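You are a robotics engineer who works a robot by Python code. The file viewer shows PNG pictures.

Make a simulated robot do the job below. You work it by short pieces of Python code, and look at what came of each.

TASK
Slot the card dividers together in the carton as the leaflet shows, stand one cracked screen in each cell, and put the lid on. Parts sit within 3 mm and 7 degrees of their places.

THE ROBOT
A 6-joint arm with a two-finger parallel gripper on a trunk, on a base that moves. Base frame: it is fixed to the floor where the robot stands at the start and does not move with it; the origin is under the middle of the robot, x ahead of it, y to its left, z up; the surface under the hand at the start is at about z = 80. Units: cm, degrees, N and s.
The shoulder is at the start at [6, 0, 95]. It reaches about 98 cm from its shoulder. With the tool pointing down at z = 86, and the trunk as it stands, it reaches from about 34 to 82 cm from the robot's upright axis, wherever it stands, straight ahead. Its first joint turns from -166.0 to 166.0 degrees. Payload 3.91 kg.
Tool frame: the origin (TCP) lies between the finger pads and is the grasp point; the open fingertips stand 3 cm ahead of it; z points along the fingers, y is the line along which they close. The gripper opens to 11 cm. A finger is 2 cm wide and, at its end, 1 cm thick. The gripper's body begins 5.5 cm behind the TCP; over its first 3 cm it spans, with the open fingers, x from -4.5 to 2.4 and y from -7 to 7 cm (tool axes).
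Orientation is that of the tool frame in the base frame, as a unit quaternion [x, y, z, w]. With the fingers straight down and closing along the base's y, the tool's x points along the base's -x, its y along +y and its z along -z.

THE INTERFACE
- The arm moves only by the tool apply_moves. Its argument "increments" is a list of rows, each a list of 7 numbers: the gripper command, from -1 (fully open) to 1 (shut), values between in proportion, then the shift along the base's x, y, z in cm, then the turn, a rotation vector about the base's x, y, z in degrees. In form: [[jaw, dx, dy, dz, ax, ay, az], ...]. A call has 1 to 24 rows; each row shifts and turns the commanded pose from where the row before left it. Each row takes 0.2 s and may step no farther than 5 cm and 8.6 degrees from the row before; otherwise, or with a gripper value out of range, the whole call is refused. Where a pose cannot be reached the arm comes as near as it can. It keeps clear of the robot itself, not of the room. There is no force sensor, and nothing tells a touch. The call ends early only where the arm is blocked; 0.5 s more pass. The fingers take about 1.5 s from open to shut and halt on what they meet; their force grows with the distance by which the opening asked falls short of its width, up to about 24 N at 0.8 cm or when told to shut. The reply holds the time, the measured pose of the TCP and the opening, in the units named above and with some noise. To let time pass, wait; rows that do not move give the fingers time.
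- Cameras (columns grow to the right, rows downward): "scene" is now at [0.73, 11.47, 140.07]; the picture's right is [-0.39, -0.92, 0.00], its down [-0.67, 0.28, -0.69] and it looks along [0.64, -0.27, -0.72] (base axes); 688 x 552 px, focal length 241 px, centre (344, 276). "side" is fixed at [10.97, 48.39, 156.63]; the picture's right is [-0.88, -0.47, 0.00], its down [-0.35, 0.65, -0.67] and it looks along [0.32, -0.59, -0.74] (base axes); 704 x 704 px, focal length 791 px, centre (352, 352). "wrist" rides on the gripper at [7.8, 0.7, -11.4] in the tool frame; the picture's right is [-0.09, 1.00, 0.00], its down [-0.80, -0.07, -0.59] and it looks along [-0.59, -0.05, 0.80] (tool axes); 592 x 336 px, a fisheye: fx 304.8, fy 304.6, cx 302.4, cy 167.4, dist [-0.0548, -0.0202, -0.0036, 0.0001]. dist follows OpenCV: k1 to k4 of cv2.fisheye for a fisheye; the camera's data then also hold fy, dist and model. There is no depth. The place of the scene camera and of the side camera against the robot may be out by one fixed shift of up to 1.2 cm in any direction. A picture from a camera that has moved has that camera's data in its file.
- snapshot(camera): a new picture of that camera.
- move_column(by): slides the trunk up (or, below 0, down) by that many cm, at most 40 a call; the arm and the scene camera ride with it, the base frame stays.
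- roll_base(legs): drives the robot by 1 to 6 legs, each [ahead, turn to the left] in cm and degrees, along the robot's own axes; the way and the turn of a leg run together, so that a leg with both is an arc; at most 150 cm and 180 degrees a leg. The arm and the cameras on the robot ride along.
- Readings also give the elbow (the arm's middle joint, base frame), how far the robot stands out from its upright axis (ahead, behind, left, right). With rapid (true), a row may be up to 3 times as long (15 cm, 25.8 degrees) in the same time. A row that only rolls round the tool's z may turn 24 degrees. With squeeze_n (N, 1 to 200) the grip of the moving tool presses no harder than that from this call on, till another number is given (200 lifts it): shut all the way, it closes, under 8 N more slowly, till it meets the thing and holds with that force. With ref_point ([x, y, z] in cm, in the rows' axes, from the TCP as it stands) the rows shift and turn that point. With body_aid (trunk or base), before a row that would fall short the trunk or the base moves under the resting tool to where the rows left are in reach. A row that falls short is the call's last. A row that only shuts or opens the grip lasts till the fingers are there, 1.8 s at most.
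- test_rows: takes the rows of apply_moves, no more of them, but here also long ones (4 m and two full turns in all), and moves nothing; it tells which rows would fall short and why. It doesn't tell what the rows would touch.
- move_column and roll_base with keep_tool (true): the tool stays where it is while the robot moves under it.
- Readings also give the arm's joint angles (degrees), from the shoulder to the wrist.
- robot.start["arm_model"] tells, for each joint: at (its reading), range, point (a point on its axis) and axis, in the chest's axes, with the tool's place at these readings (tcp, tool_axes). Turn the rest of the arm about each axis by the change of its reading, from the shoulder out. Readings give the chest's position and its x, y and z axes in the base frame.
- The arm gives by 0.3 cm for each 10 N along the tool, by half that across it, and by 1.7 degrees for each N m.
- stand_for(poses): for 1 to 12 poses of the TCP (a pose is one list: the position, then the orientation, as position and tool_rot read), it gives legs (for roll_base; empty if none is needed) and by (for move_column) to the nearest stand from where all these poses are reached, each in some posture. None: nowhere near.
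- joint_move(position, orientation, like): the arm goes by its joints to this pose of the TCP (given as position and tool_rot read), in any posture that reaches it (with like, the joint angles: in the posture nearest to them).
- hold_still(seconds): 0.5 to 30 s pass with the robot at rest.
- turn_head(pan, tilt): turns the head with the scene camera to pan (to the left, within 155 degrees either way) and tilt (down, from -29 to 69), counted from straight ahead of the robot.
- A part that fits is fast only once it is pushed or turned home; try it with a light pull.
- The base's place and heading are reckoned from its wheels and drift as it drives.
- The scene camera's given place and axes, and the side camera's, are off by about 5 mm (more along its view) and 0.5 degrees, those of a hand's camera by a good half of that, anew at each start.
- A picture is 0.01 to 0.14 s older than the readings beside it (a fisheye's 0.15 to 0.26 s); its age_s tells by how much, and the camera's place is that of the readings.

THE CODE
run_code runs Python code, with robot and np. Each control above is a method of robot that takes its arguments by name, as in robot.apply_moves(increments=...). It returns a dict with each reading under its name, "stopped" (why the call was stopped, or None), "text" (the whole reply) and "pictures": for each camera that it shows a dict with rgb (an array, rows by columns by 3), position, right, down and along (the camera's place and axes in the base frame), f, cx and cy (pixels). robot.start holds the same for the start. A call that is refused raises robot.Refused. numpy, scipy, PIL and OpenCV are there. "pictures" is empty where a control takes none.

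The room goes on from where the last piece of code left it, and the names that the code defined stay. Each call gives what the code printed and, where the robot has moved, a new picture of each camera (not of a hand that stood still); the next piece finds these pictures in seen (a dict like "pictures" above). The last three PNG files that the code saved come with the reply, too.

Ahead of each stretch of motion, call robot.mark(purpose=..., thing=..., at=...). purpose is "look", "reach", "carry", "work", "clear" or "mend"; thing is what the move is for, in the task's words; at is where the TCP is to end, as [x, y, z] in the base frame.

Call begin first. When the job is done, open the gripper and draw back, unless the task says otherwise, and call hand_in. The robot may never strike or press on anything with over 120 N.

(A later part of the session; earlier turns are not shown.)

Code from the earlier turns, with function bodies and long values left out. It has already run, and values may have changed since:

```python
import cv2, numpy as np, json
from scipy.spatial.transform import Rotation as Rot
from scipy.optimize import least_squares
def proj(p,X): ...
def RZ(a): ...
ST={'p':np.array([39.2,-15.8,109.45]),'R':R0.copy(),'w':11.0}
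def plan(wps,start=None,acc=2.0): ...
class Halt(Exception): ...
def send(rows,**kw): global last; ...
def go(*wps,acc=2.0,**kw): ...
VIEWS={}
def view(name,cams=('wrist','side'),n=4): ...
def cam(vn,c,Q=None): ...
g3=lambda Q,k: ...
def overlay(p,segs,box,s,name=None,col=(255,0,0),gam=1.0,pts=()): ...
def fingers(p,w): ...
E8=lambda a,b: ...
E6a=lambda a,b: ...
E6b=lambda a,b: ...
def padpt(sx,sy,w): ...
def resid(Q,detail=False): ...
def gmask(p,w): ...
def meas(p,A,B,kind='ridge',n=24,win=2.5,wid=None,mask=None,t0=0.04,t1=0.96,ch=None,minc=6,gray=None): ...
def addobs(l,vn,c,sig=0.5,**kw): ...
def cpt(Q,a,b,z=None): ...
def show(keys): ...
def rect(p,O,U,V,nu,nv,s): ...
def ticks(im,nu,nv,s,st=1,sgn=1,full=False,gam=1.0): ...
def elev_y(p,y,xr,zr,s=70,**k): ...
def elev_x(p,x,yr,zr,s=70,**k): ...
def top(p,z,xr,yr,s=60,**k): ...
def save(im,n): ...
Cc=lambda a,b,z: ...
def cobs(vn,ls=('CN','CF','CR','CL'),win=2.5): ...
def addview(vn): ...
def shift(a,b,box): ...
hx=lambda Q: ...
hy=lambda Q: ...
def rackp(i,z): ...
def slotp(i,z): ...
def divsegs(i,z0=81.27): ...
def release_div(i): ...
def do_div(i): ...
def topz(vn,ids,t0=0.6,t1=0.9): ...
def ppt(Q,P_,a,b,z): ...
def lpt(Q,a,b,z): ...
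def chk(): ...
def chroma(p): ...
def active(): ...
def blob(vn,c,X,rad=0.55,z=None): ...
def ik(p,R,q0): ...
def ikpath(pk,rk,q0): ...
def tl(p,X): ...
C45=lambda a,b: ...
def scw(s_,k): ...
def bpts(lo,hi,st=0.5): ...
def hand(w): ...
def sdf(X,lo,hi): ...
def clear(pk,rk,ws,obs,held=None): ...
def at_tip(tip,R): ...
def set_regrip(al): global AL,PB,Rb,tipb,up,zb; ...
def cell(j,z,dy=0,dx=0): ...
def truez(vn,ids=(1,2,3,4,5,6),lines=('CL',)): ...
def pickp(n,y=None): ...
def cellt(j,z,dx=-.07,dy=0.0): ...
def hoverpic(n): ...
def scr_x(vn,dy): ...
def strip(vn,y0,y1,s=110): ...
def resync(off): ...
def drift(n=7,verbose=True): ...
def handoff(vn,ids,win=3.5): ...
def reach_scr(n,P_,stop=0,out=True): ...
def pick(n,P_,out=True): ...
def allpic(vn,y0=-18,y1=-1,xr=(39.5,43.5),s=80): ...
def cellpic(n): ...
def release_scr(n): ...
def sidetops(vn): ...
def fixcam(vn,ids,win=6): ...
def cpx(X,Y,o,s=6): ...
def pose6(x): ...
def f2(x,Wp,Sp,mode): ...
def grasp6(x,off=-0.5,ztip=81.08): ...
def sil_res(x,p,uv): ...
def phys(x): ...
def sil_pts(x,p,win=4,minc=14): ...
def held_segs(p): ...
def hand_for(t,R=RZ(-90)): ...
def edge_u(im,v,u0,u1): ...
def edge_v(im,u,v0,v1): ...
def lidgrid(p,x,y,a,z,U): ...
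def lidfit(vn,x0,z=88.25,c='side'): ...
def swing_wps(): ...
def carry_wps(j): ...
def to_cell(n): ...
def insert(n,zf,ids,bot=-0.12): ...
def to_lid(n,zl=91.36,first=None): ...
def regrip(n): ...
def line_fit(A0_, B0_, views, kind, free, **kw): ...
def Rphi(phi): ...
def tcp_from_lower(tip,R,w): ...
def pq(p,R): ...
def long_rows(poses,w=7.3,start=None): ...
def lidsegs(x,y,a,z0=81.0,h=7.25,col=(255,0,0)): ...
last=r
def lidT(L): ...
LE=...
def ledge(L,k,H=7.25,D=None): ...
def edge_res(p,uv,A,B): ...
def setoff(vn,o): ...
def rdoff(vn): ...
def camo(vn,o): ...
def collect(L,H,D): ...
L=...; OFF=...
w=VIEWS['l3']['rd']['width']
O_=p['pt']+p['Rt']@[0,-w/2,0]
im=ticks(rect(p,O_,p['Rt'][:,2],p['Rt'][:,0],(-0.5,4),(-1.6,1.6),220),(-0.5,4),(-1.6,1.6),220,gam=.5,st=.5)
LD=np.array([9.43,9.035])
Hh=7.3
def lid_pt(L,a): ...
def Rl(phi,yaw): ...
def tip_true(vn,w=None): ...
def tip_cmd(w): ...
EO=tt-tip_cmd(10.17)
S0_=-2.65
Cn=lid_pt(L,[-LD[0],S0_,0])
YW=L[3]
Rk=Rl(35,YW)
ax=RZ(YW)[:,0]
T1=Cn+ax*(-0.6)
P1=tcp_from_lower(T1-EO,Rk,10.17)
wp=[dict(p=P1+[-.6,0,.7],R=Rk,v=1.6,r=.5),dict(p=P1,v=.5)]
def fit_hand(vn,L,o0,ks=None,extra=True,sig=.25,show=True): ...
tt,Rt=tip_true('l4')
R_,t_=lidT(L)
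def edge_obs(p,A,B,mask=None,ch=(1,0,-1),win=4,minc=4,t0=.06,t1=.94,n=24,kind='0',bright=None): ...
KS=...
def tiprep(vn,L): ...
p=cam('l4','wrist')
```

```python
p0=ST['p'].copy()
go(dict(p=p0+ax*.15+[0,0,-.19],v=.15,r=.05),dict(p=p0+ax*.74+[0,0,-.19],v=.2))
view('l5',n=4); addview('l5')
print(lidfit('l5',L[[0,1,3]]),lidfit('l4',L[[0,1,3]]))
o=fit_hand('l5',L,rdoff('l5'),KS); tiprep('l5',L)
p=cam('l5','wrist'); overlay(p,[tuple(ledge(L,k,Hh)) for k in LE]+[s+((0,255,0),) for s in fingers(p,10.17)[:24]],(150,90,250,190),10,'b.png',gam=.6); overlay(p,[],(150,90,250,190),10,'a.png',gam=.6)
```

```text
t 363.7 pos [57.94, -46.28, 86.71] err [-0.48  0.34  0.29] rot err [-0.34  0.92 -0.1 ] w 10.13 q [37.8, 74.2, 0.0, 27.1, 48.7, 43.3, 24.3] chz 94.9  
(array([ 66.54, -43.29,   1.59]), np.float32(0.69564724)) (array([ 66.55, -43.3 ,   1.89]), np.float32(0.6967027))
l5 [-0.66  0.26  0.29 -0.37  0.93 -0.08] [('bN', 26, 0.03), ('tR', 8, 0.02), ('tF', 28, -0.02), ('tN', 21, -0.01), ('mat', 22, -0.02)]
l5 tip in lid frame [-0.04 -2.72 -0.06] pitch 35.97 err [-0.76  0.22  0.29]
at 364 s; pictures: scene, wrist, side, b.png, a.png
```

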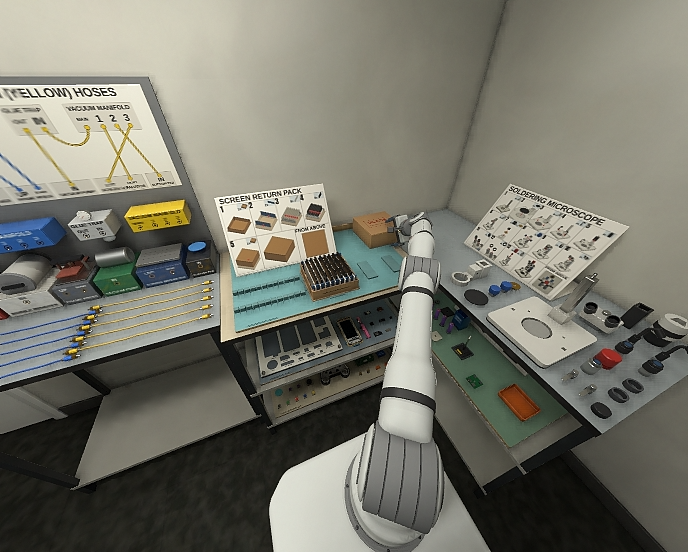

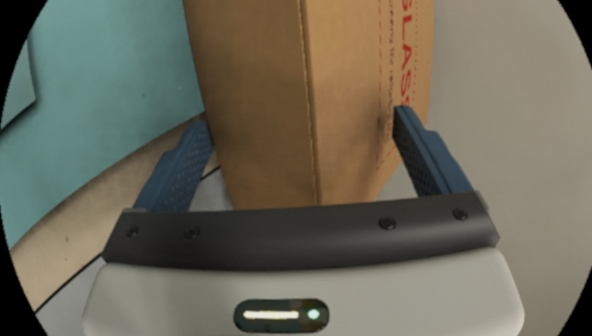

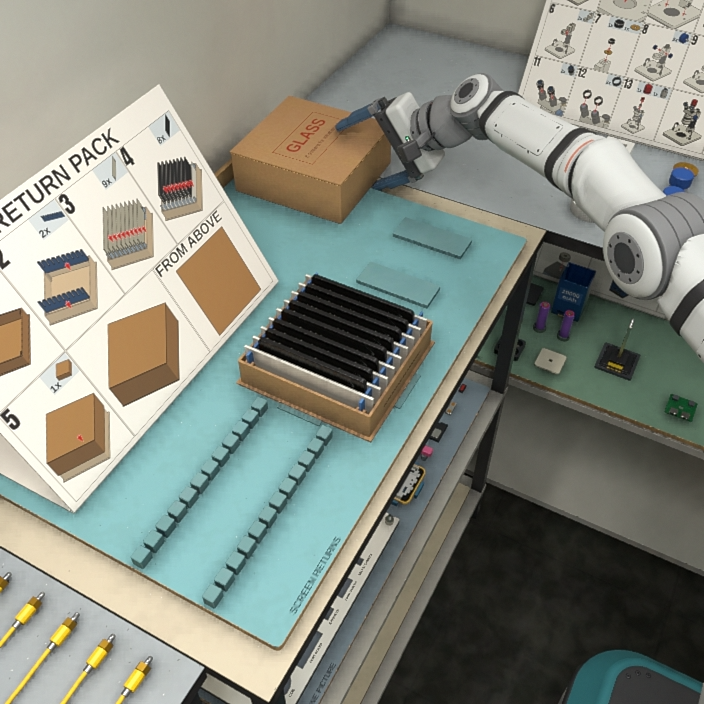

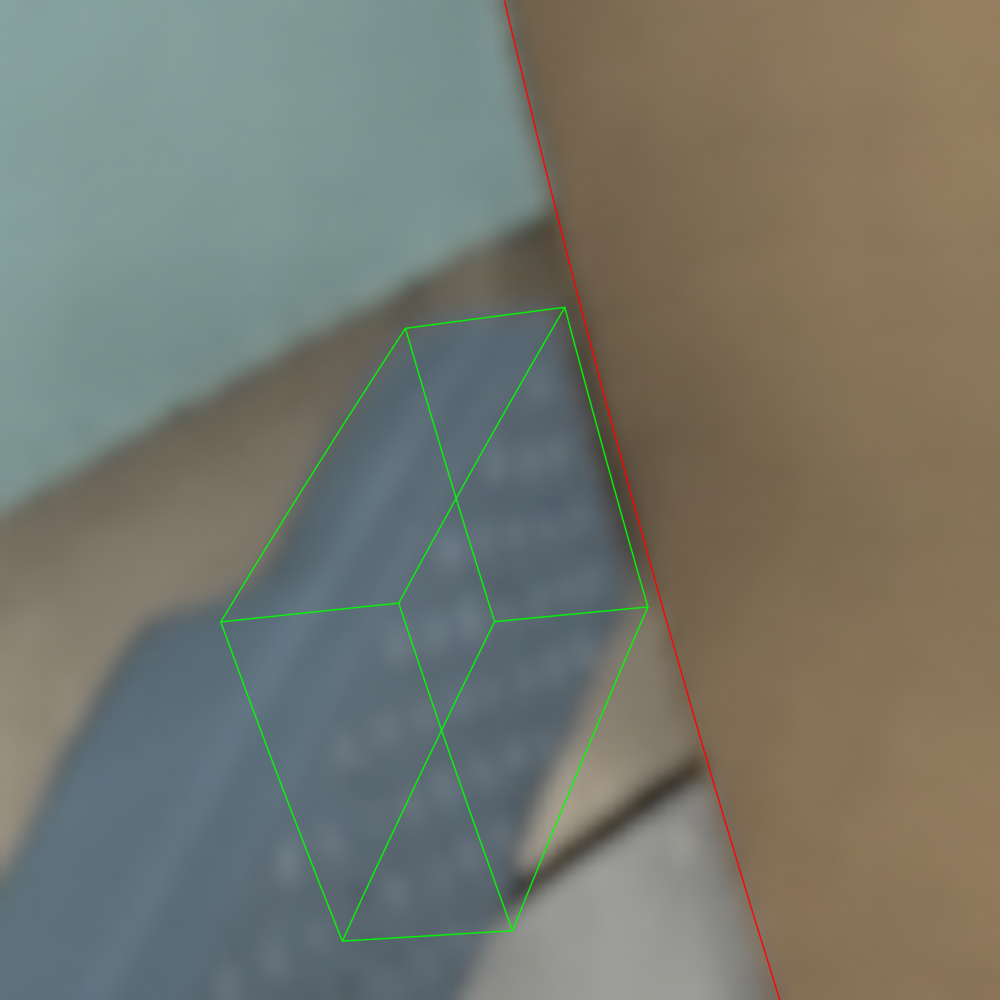

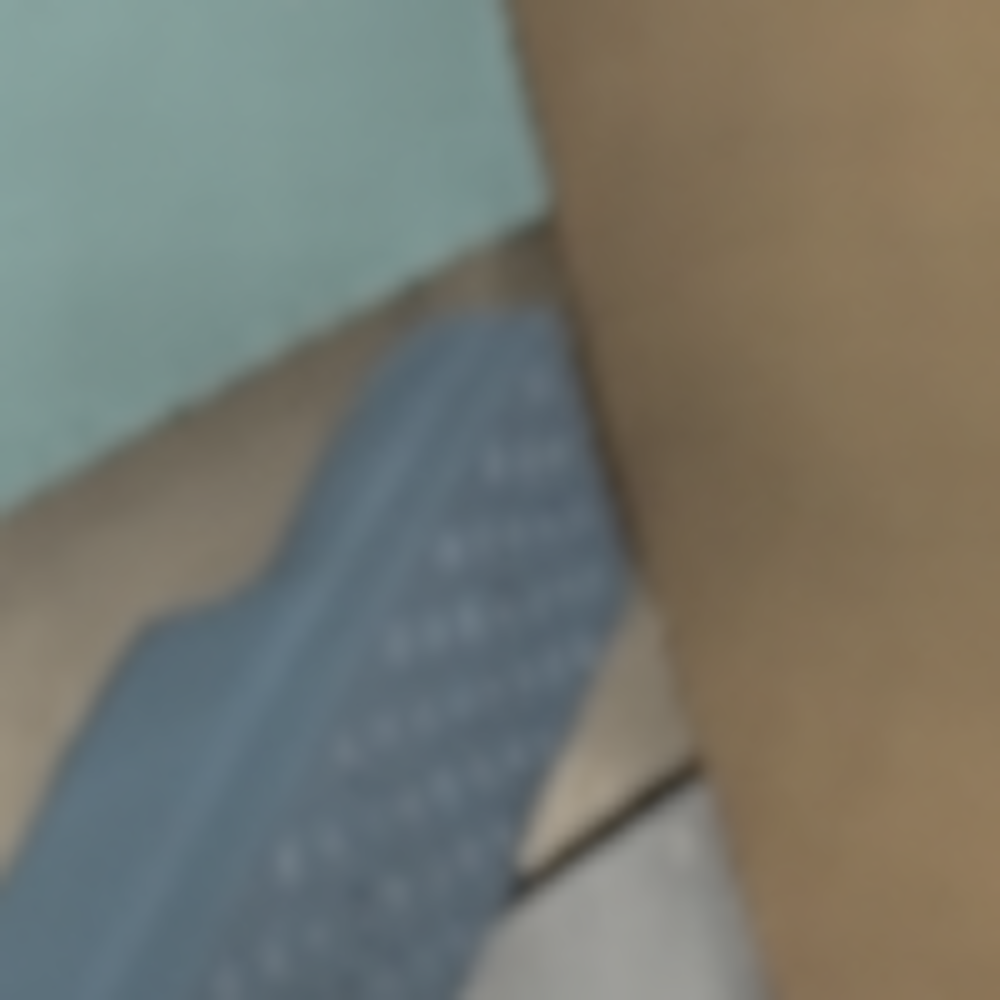

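```python
EO=np.array([-0.42,0.24,0.08]); R45=Rl(44.6,YW); W=10.95
T2=Cn+ax*(-0.42); T2[2]=80.9-0.19-0.02
P2=tcp_from_lower(T2-EO,R45,W); p0=ST['p'].copy(); print(P2,p0)
Rm_=Rl(40,YW); Pm=tcp_from_lower(T2-EO+[-.3,0,.75],Rm_,W)
wp=[dict(p=p0+[-.45,0,.45],v=.5,r=.2),dict(p=Pm,R=Rm_,w=11,v=1,om=4,r=.4),dict(p=P2+[-.15,0,.45],R=R45,v=1,om=4,r=.1),dict(p=P2,v=.2)]
rows,e,pk,rk=plan(wp,acc=1); print(len(rows),robot.test_rows(increments=rows)['text'][:100]); print(np.round(ikpath(pk+[25.2,0,0],rk,np.array(last['joint angles']))[-1]))
send(rows); view('l6',n=4); addview('l6')
o=fit_hand('l6',L,rdoff('l6'),KS); tiprep('l6',L)
p=cam('l6','wrist'); overlay(p,[tuple(ledge(L,k,Hh)) for k in LE]+[s+((0,255,0),) for s in fingers(p,last['width'])[:24]],(110,0,460,230),4,'b.png',gam=.7)
```

```text
[ 58.96 -46.54  86.61] [ 58.42 -46.62  86.42]
8 would fall short: row 5 (row 5: the arm is stretched; short by 0.3 cm and 1.0 degrees; no clear post
[36. 81.  0. 11. 33. 52. 40.]
t 365.1 pos [57.99, -46.13, 87.29] err [-0.97  0.41  0.68] rot err [-0.23 -4.47  0.04] w 10.99 q [37.2, 79.7, 0.0, 12.7, 37.7, 51.7, 36.4] chz 94.87  
l6 [-1.06  0.27  0.57 -0.24 -4.2   0.05] [('bN', 26, 0.09), ('tR', 8, 0.02), ('tF', 27, 0.09), ('tN', 21, -0.08), ('mat', 22, -0.02)]
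l6 tip in lid frame [-0.63 -2.65  0.15] pitch 40.44 err [-0.61  0.24  0.46]
at 365 s; pictures: scene, wrist, side, b.png
```

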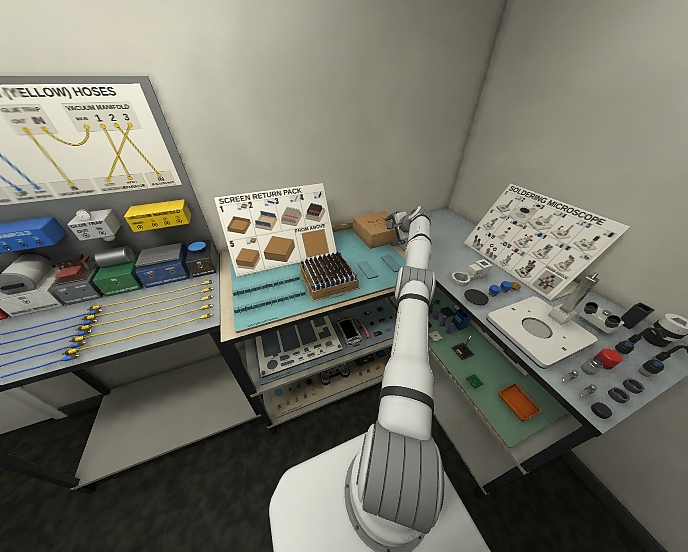

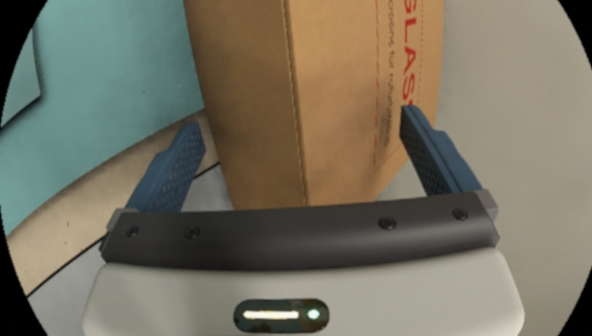

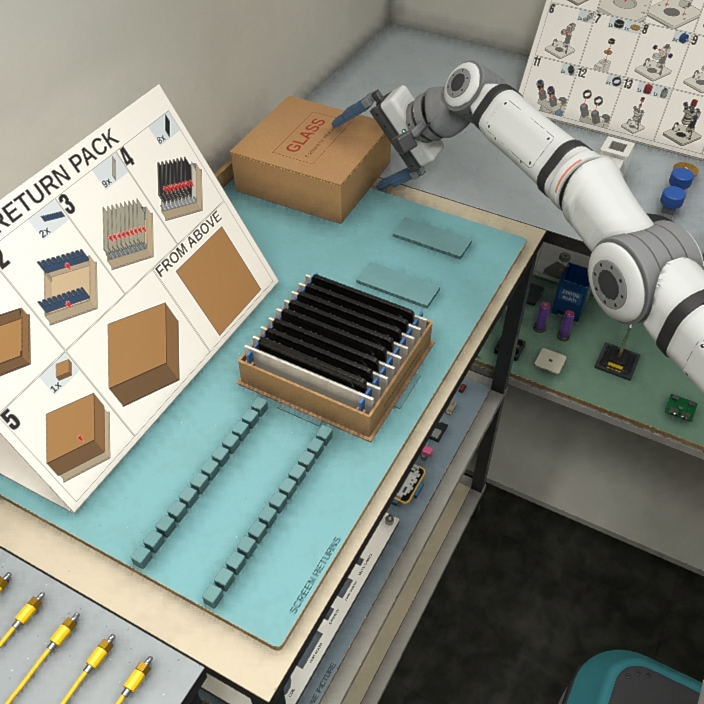

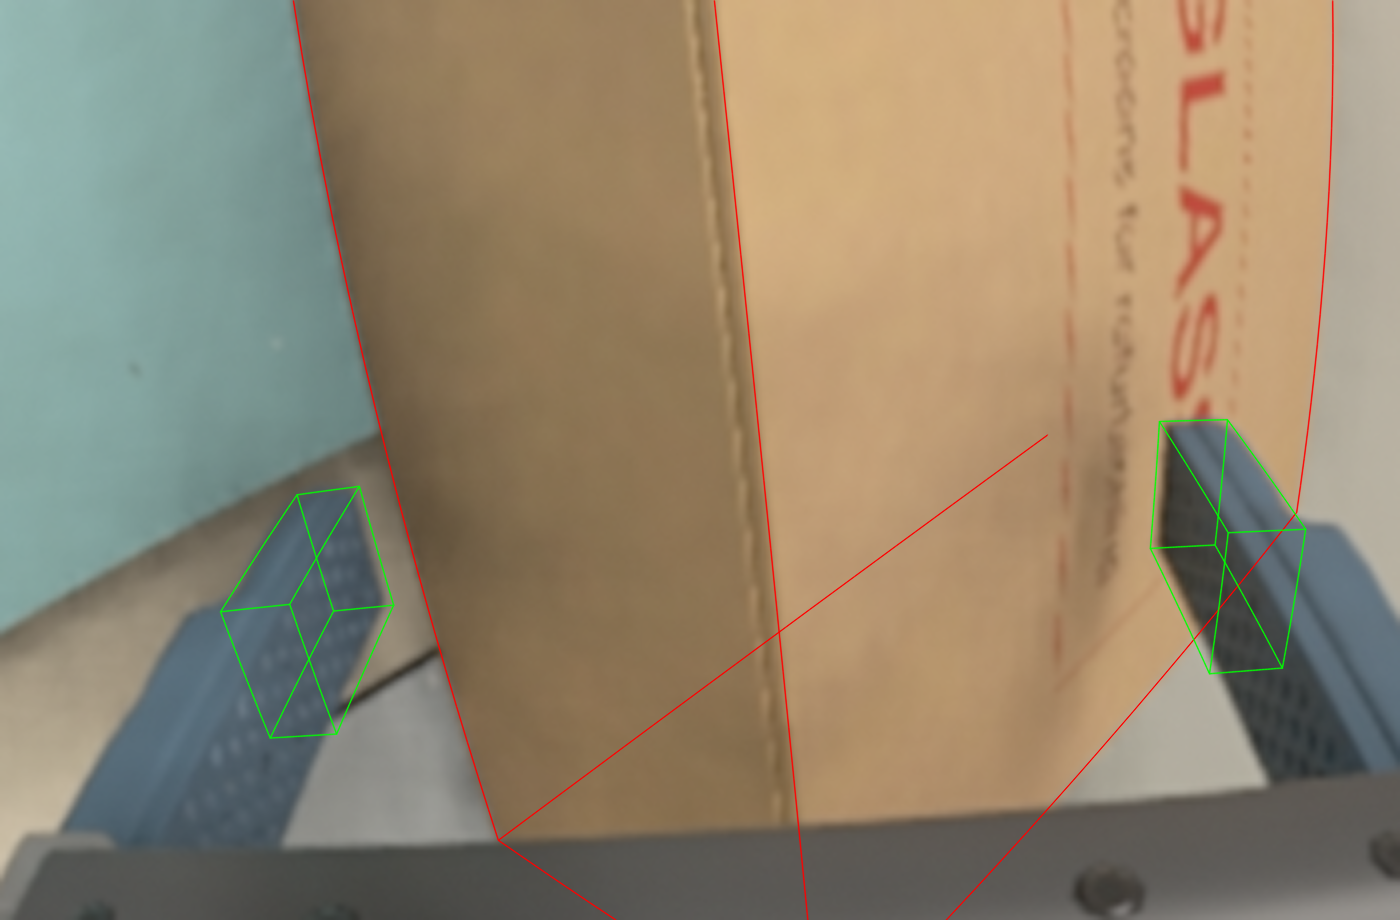

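```python
print(last['text'])
KP2=[(tcp_from_lower([58.2,-46.6,80.6],R45,11),R45),(tcp_from_lower([58.2,-46.6,83.5],Rl(16,2),7.4),Rl(16,2)),(tcp_from_lower([55,-44,90],Rphi(8),7.3),Rphi(8)),
    (tcp_from_lower([35.0,-12.8,90.0],Rphi(8),7.3),Rphi(8)),(tcp_from_lower([35.0,-12.8,86.0],Rphi(11),7.3),Rphi(11)),(tcp_from_lower([35.0,-12.8,82.3],Rphi(8),7.3),Rphi(8)),(tcp_from_lower([33.5,-12.8,82.3],Rphi(8),9),Rphi(8))]
for b,h in [(22.5,0),(22,0),(22,6),(22,10),(21,6),(21,12)]:
    pk_=np.array([p+[b,0,-h] for p,R in KP2]); rk_=Rot.from_matrix([R for p,R in KP2])
    qs=ikpath(pk_,rk_,np.array([38,72,0,32,51,42,20.])); print(b,h,np.round(qs[:,[1,3,4,5]]).astype(int).tolist())
Rn=Rot.from_quat(last['tool_rot']).as_matrix(); pn=np.array(last['position'])
for b in (22.3,21.8):
    seq=[(p+[b-25.2,0,0],R) for p,R in KP2]; print(b,robot.test_rows(increments=long_rows([(pn+[-3,0,3],Rn)]+seq,start=(pn,Rn)))['text'][:400])
```

```text
time: 365.1
position: [57.99, -46.13, 87.29]
tool_rot: [0.629, 0.653, 0.301, 0.295]
width: 10.99
joint angles: [37.2, 79.7, 0.0, 12.7, 37.7, 51.7, 36.4]
elbow: [12.88, -24.32, 98.38]
out of reach, approached as far as the arm can: row 5 (row 5: the arm is stretched; short by 0.3 cm and 2.0 degrees)
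joints allow a turn about the tool's z of: [130.0, -210.0]
trunk travel left (down, up): [-37.5, 23.5]
robot x, y, heading: [-25.3, 0.23, -0.1]
stands out: [89.6, 26.0, 26.3, 52.6]
chest position: [-25.25, -0.01, 94.87]
chest axes: [[1.0, 0.0007, 0.0001], [-0.0007, 1.0, -0.0001], [-0.0001, 0.0001, 1.0]]
head pan, tilt: [-21.9, 40.0]
22.5 0 [[80, 11, 33, 54], [64, 57, 100, 42], [53, 75, 117, 48], [20, 143, 154, 67], [25, 143, 155, 68], [34, 142, 156, 79], [32, 145, 155, 79]]
22 0 [[80, 11, 33, 55], [108, -36, 55, 55], [114, -53, 54, 55], [142, -121, 25, 79], [147, -121, 24, 77], [156, -121, 27, 66], [156, -123, 27, 68]]
22 6 [[85, 11, 35, 52], [69, 57, 105, 44], [57, 75, 121, 51], [31, 144, 155, 77], [36, 142, 156, 78], [45, 140, 156, 87], [44, 143, 155, 88]]
22 10 [[88, 11, 37, 49], [115, -32, 61, 50], [122, -52, 60, 50], [160, -120, 28, 62], [164, -118, 28, 59], [170, -115, 33, 49], [171, -118, 34, 51]]
21 6 [[77, 27, 40, 46], [68, 60, 106, 45], [57, 77, 121, 52], [31, 145, 154, 78], [36, 144, 155, 79], [45, 142, 155, 89], [44, 144, 154, 89]]
21 12 [[83, 24, 42, 43], [74, 56, 109, 45], [63, 76, 124, 54], [42, 143, 155, 87], [48, 141, 155, 86], [56, 137, 155, 95], [55, 140, 154, 96]]
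22.3 would fall short: row 2 (row 2: the arm is stretched; short by 0.6 cm and 1.0 degrees; another posture of the arm reaches the last pose; with body_aid the robot looks for a place from which the rows are in reach)
21.8 every row is in reach
at 365 s; pictures: scene, wrist, side
```

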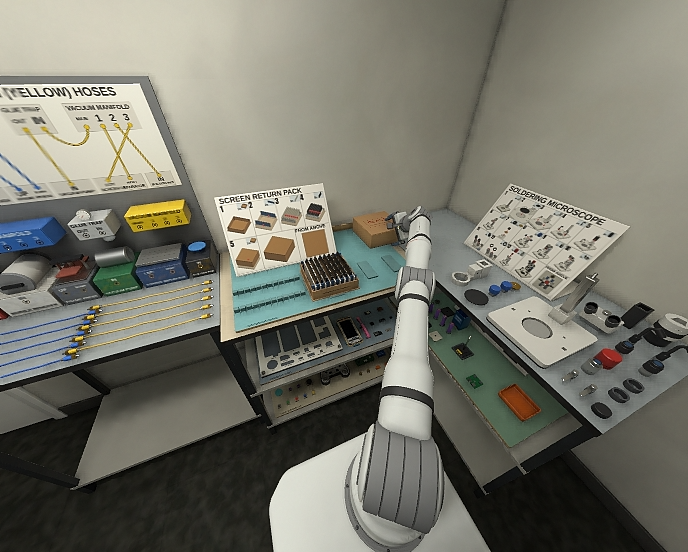

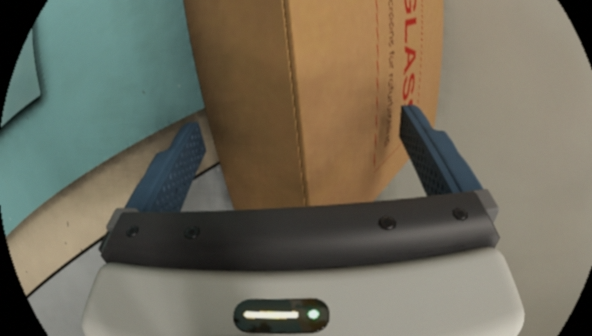

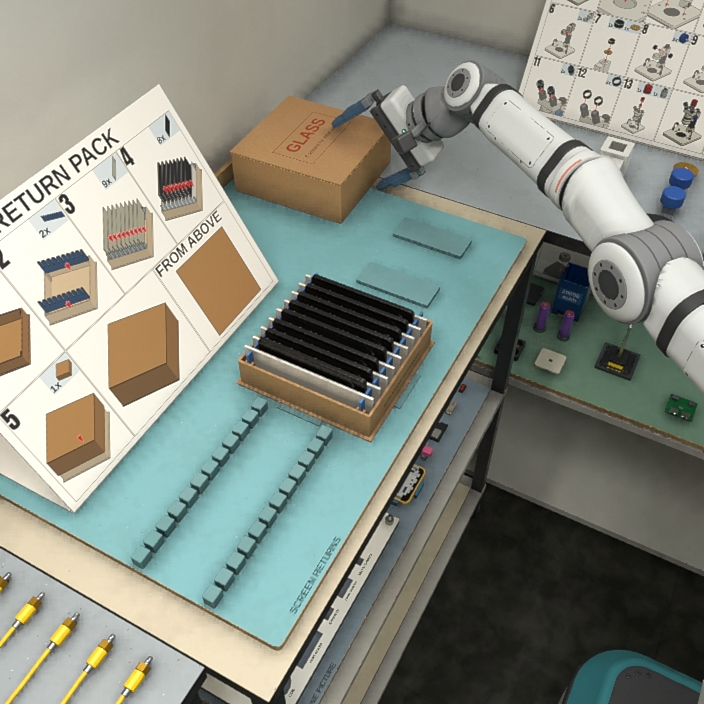

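```python
robot.mark(purpose='mend',thing='lid: arm was stretched, roll 4.5 cm nearer',at=last['position'])
r=robot.roll_base(legs=[[4.5,0]],keep_tool=True); print(r['text']); last=r
ST['p']=np.array(r['position']); ST['R']=Rot.from_quat(r['tool_rot']).as_matrix(); ST['w']=11.0
view('l7',n=4); addview('l7')
o=fit_hand('l7',L,rdoff('l7'),KS); tiprep('l7',L)
p=cam('l7','wrist'); overlay(p,[tuple(ledge(L,k,Hh)) for k in LE]+[s+((0,255,0),) for s in fingers(p,last['width'])[:24]],(110,0,460,230),4,'b.png',gam=.7)
```

```text
time: 366.7
position: [58.01, -45.97, 87.2]
tool_rot: [0.629, 0.654, 0.301, 0.294]
width: 10.99
joint angles: [39.4, 63.7, 0.0, 46.3, 50.7, 40.4, 17.3]
elbow: [14.42, -23.75, 109.52]
trunk travel left (down, up): [-37.7, 23.3]
robot x, y, heading: [-20.44, -0.07, 0.2]
stands out: [85.1, 26.0, 26.3, 52.3]
chest position: [-20.57, 0.09, 95.24]
chest axes: [[1.0, 0.0017, -0.0004], [-0.0017, 1.0, 0.0], [0.0004, 0.0, 1.0]]
head pan, tilt: [-21.9, 40.0]
l7 [-0. -0. -0. -0. -0. -0.] [('tR', 9, -2.28), ('tF', 27, 0.24), ('tN', 6, 2.68)]
l7 tip in lid frame [-0.49 -2.34  0.17] pitch 40.28 err [-0. -0. -0.]
at 367 s; pictures: scene, wrist, side, b.png
```

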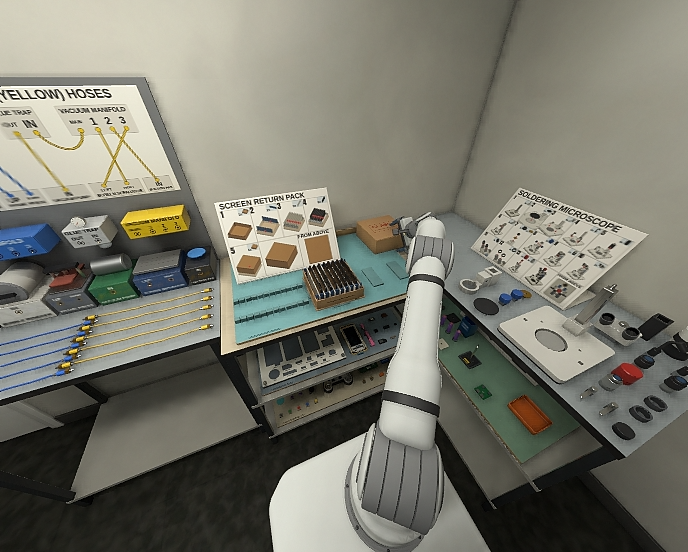

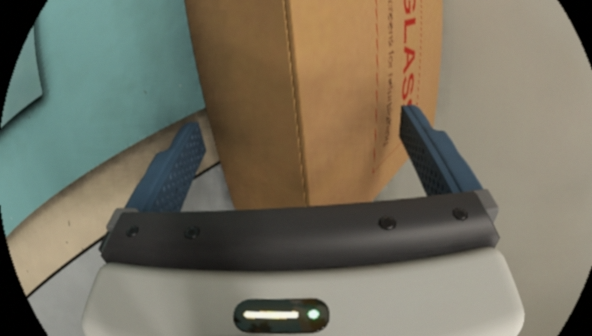

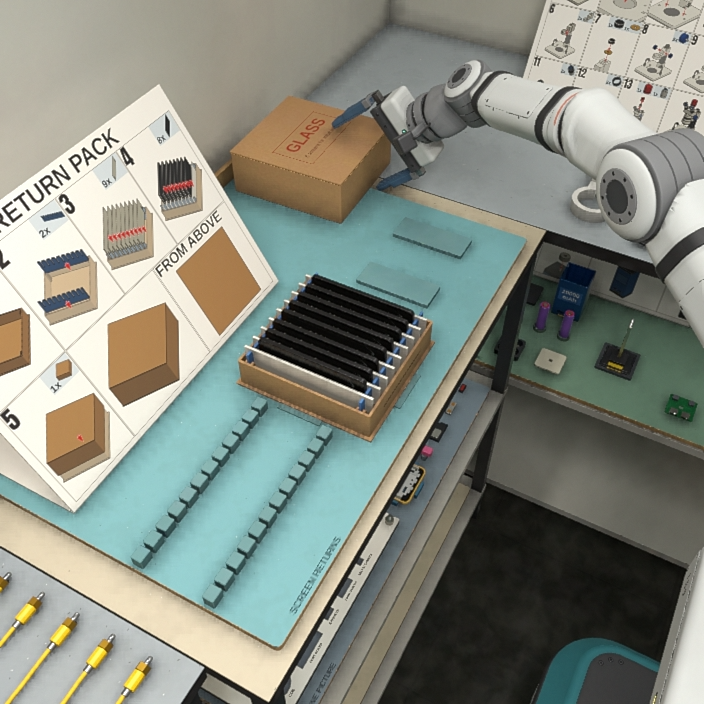

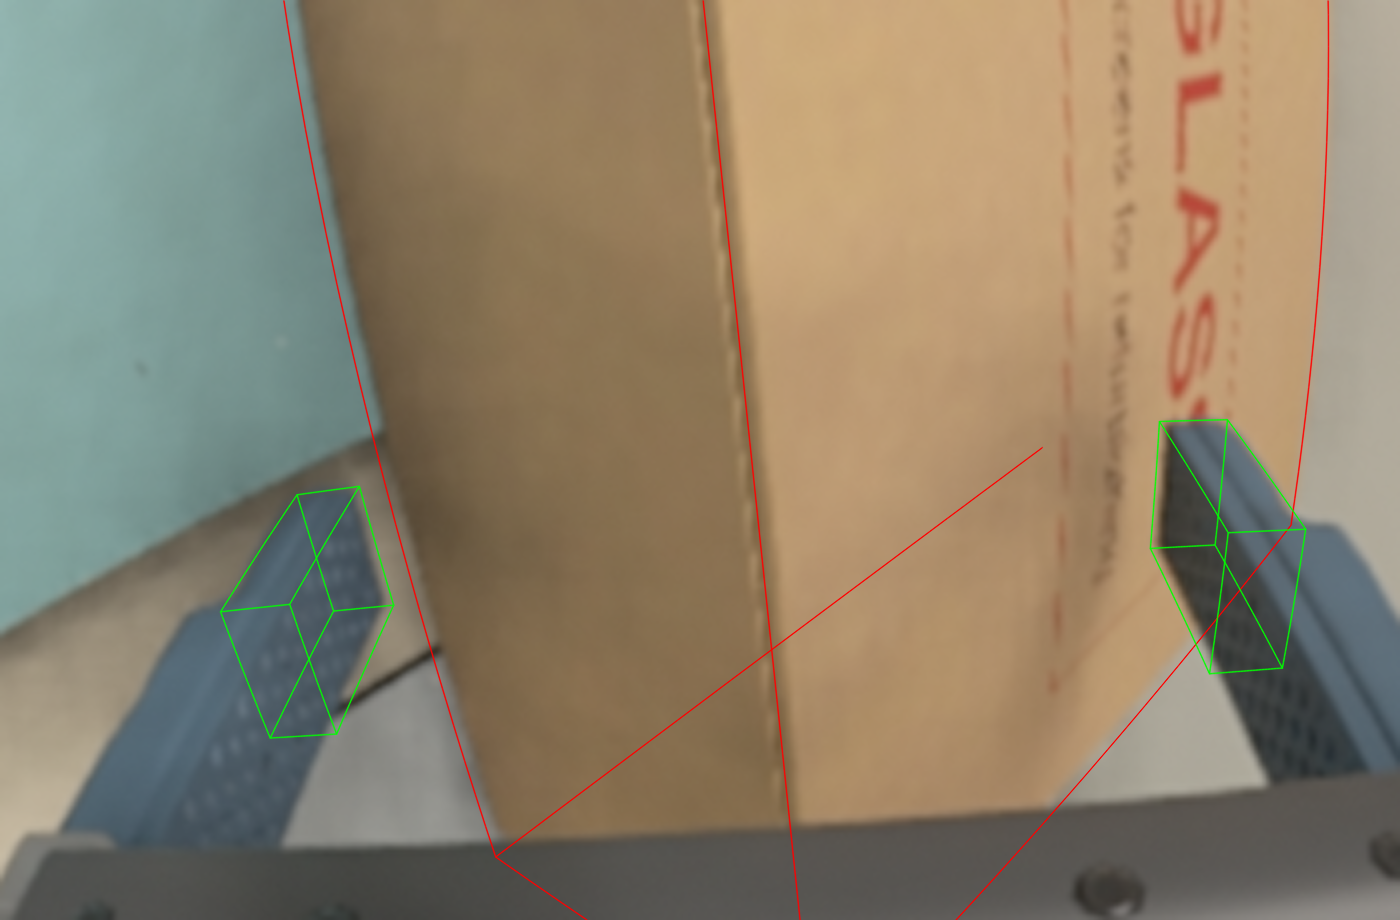

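```python
def fit_hand(vn,L,o0,ks=None,extra=True,sig=.25,init=None):
    o0=np.array(o0,float); o=np.array(o0 if init is None else init,float); ks=ks or KS
    for it in range(3):
        p=camo(vn,o); mk=gmask(p,VIEWS[vn]['rd']['width']); E=[]
        for k,kw in ks:
            A,B=ledge(L,k,Hh); uv=edge_obs(p,A,B,mask=mk,win=7 if it==0 else 3,**{'minc':3,'n':40,**kw})
            if len(uv)>2: E.append((k,A,B,uv))
        if extra:
            A,B=np.array([46,-44.79,80.91]),np.array([56.5,-44.79,80.91]); uv=edge_obs(p,A,B,mask=mk,ch=(1,-1,0),win=7 if it==0 else 3,minc=3)
            if len(uv)>2: E.append(('mat',A,B,uv))
        g=lambda o:[edge_res(camo(vn,o),uv,A,B)/np.sqrt(len(uv))/.35 for k,A,B,uv in E]
        o=least_squares(lambda z:np.r_[np.concatenate(g(z-1)),(z-1-o0)/np.r_[[sig]*3,[.2]*3]],o+1,loss='soft_l1').x-1
    setoff(vn,o); print(vn,o,[(e[0],len(e[3]),round(float(x.mean()*np.sqrt(len(e[3]))*.35),2)) for e,x in zip(E,g(o))]); return o
o=fit_hand('l7',L,rdoff('l7')); q=tiprep('l7',L)
```

```text
l7 [-0.23 -0.27  0.06 -0.05  0.03 -0.05] [('bN', 26, 0.02), ('tR', 9, -0.08), ('tF', 27, 0.08), ('tN', 21, -0.01), ('mat', 21, 0.0)]
l7 tip in lid frame [-0.73 -2.6   0.23] pitch 40.31 err [-0.23 -0.27  0.06]
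at 367 s; pictures: none, as the robot has not moved
```

```python
def safe_go(*wp,acc=1.0,**kw):
    rows,e,pk,rk=plan(wp,acc=acc)
    for i in range(0,1):
        t=robot.test_rows(increments=rows[:24])['text']
        if not t.startswith('every'): print(t); raise Halt()
    r=send(rows,**kw)
    if 'out of reach' in r['text']: print(r['text']); raise Halt()
    return r
EO=np.array([-0.23,-0.27,0.06]); R45=Rl(45.0,YW); W=10.99
T2=Cn+ax*(-0.40); T2[2]=80.9-0.20
P2=tcp_from_lower(T2-EO,R45,W)
robot.mark(purpose='reach',thing='lid: lower fingertip under its overhanging rim',at=(P2+ax*.6).tolist())
safe_go(dict(p=tcp_from_lower(T2-EO+[-.2,0,.3],R45,W),R=R45,v=1,om=2.5,r=.1),dict(p=P2,v=.15))
view('l8',n=4); addview('l8')
o=fit_hand('l8',L,rdoff('l8')+[-.23,-.27,.06,0,0,0]); q=tiprep('l8',L)
p=cam('l8','wrist'); overlay(p,[tuple(ledge(L,k,Hh)) for k in LE]+[s+((0,255,0),) for s in fingers(p,last['width'])[:24]],(110,0,460,230),4,'b.png',gam=.7)
```

```text
t 368.2 pos [58.83, -46.09, 86.72] err [-0.01 -0.06  0.07] rot err [-0.07 -0.    0.13] w 10.98 q [38.5, 67.5, 0.0, 37.3, 40.1, 45.3, 28.3] chz 95.25  
l8 [-0.23 -0.27  0.09 -0.11 -0.02  0.1 ] [('bN', 26, -0.02), ('tR', 3, -0.05), ('tF', 28, 0.04), ('tN', 17, 0.01), ('mat', 22, 0.02)]
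l8 tip in lid frame [-0.39 -2.66 -0.17] pitch 45.02 err [-0.23 -0.28  0.09]
at 368 s; pictures: scene, wrist, side, b.png
```

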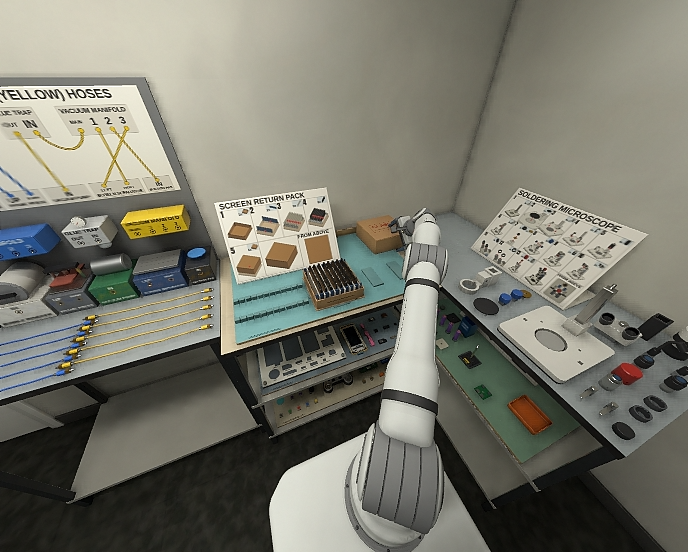

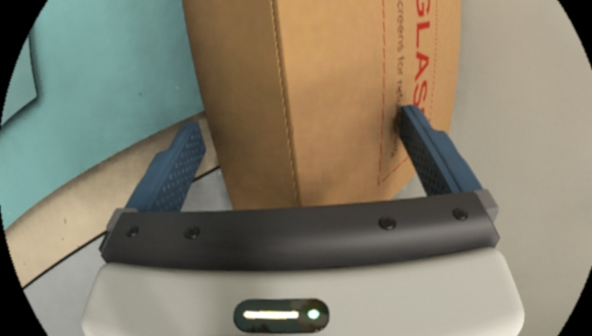

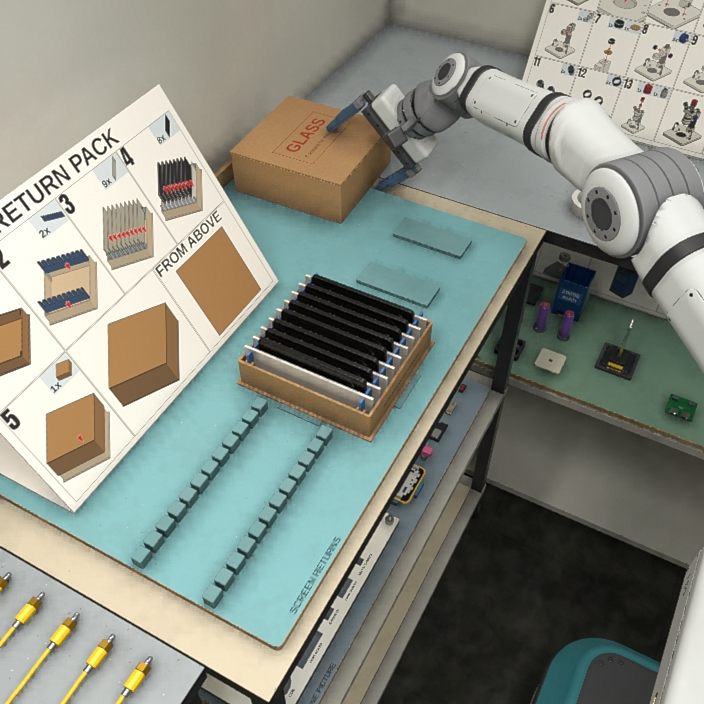

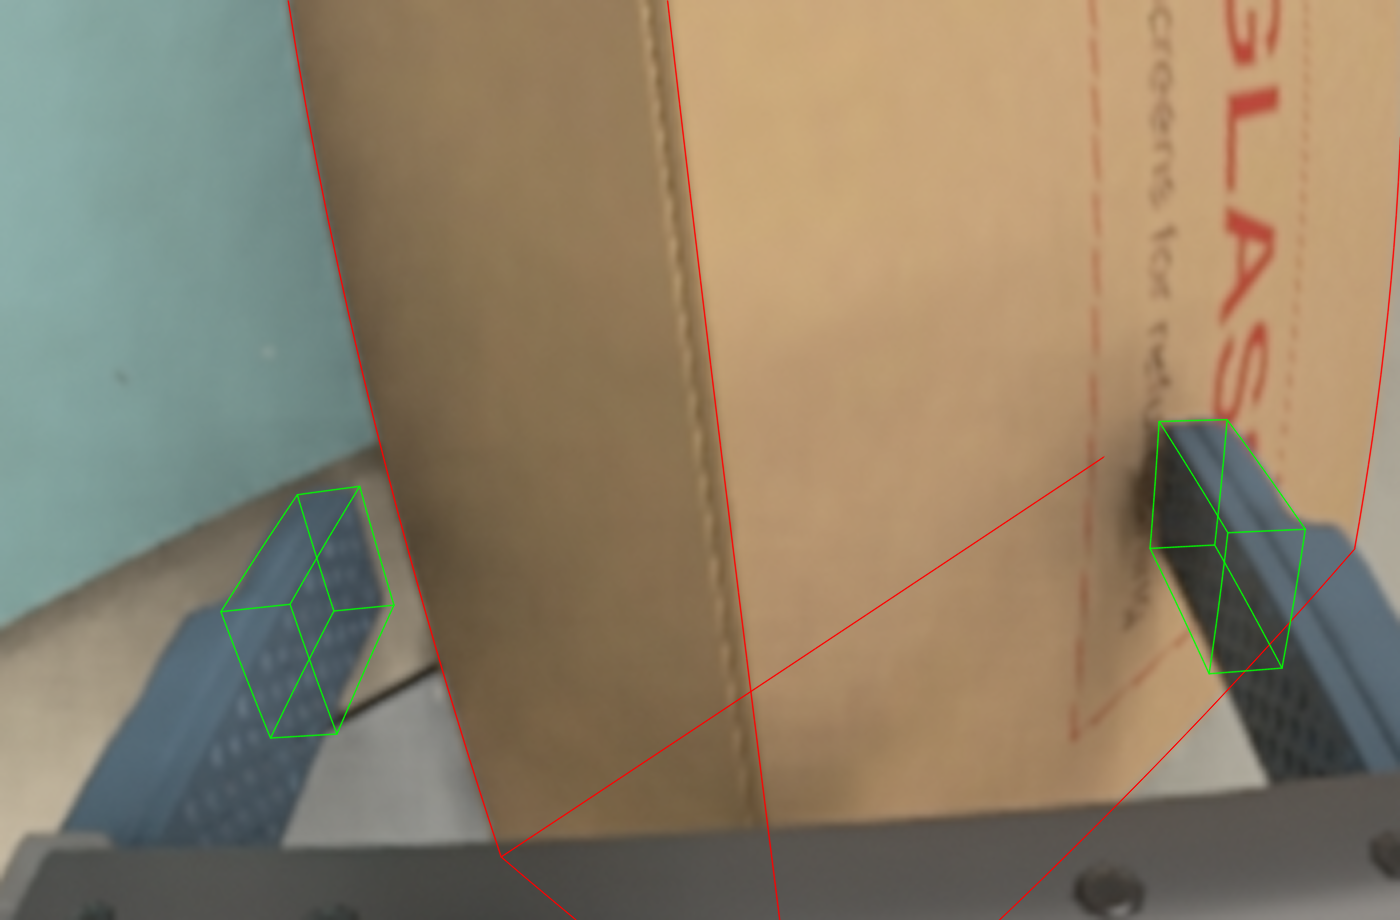

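```python
SK=[('bN',dict(t0=.62,bright=[0,0,1])),('bL',dict(bright=[0,0,1])),('tR',dict(t0=.55,bright=[0,1,0])),('tF',dict(bright=[-1,0,0])),('tN',dict(t0=.55,ch=(1,1,1),minc=12,bright=[1,0,1])),('tL',dict(ch=(1,1,1),minc=12,bright=[0,-1,1])),('vNL',dict(ch=(1,1,1),minc=2))]
def fit_both(vn,L0,o0,sk=None,ks=None,mat=True,sigL=(1,1,1,2,3,2),sigo=(.2,.2,.2,.25,.25,.25),pivot=False,win0=4,quiet=False):
    L0=np.array(L0,float); o0=np.array(o0,float); z=np.r_[L0,o0]; sk=SK if sk is None else sk; ks=ks or KS; s=cam(vn,'side')
    for it in range(3):
        p=camo(vn,z[6:]); mk=gmask(p,VIEWS[vn]['rd']['width']); E=[]
        for k,kw in sk: E.append(('s',k,edge_obs(s,*ledge(z[:6],k,Hh),win=win0 if it==0 else 2,**{'minc':3,**kw})))
        for k,kw in ks: E.append(('w',k,edge_obs(p,*ledge(z[:6],k,Hh),mask=mk,win=8 if it==0 else 3,**{'minc':3,'n':40,**kw})))
        MA=np.array([46,-44.79,80.91]),np.array([56.5,-44.79,80.91])
        if mat: E.append(('w','mat',edge_obs(p,*MA,mask=mk,ch=(1,-1,0),win=8 if it==0 else 3,minc=3)))
        E=[e for e in E if len(e[2])>2]
        def g(z):
            p=camo(vn,z[6:]); return [edge_res(s if c=='s' else p,uv,*(MA if k=='mat' else ledge(z[:6],k,Hh)))/np.sqrt(len(uv))/.3 for c,k,uv in E]
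        def f(y):
            z=y-1; ex=[]
            if pivot: ex=[(lid_pt(z[:6],[LD[0],s_,0])[2]-80.9)/.02 for s_ in (-1,9)]
            return np.r_[np.concatenate(g(z)),(z[:6]-L0)/sigL,(z[6:]-o0)/sigo,ex]
        z=least_squares(f,z+1,loss='soft_l1',x_scale=.1).x-1
    setoff(vn,z[6:])
    if not quiet: print('lid',z[:6],'hand',z[6:],[(c+k,len(uv),round(float(x.mean()*np.sqrt(len(uv))*.3),2)) for (c,k,uv),x in zip(E,g(z))])
    return z[:6],z[6:]
OB0=np.array([-.22,-.21,.02,0,0,0])
La,o=fit_both('l8',L,rdoff('l8')+OB0,pivot=True); tiprep('l8',La)
p0=ST['p'].copy()
safe_go(dict(p=p0+ax*.25+[0,0,-.07],v=.15,r=.05),dict(p=p0+ax*.78+[0,0,-.07],v=.15))
view('l9',n=4); addview('l9')
Lb,o=fit_both('l9',La,rdoff('l9')+OB0,pivot=True); q=tiprep('l9',Lb)
p=cam('l9','wrist'); overlay(p,[tuple(ledge(Lb,k,Hh)) for k in LE]+[s+((0,255,0),) for s in fingers(p,last['width'])[:24]],(140,90,240,190),10,'b.png',gam=.6); overlay(p,[],(140,90,240,190),10,'a.png',gam=.6)
```

```text
lid [ 66.62 -43.42  80.88   2.01  -0.13  -0.04] hand [-0.21 -0.28  0.06 -0.18 -0.1   0.07] [('sbN', 24, 0.16), ('sbL', 24, 0.16), ('stR', 24, 0.17), ('stF', 24, 0.14), ('stN', 24, -0.09), ('stL', 24, -0.32), ('svNL', 22, 0.17), ('wbN', 27, -0.06), ('wtR', 3, -0.08), ('wtF', 28, 0.05), ('wtN', 18, 0.04), ('wmat', 22, 0.02)]
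l8 tip in lid frame [-0.41 -2.63 -0.16] pitch 45.03 err [-0.2  -0.3   0.06]
t 369.8 pos [59.34, -46.18, 86.78] err [-0.28 -0.18  0.2 ] rot err [-0.11  0.33  0.21] w 10.99 q [38.1, 69.6, 0.0, 32.9, 38.0, 47.2, 31.0] chz 95.24  
lid [ 66.63 -43.44  80.88   2.    -0.17  -0.06] hand [-0.41 -0.34  0.09 -0.15  0.28  0.17] [('sbN', 24, 0.16), ('sbL', 24, 0.13), ('stR', 24, 0.1), ('stF', 24, 0.13), ('stN', 24, -0.06), ('stL', 24, -0.33), ('svNL', 22, 0.16), ('wbN', 27, -0.03), ('wtF', 28, 0.01), ('wtN', 18, 0.01), ('wmat', 23, 0.01)]
l9 tip in lid frame [ 0.12 -2.65 -0.19] pitch 45.46 err [-0.44 -0.36  0.1 ]
at 370 s; pictures: scene, wrist, side, b.png, a.png
```

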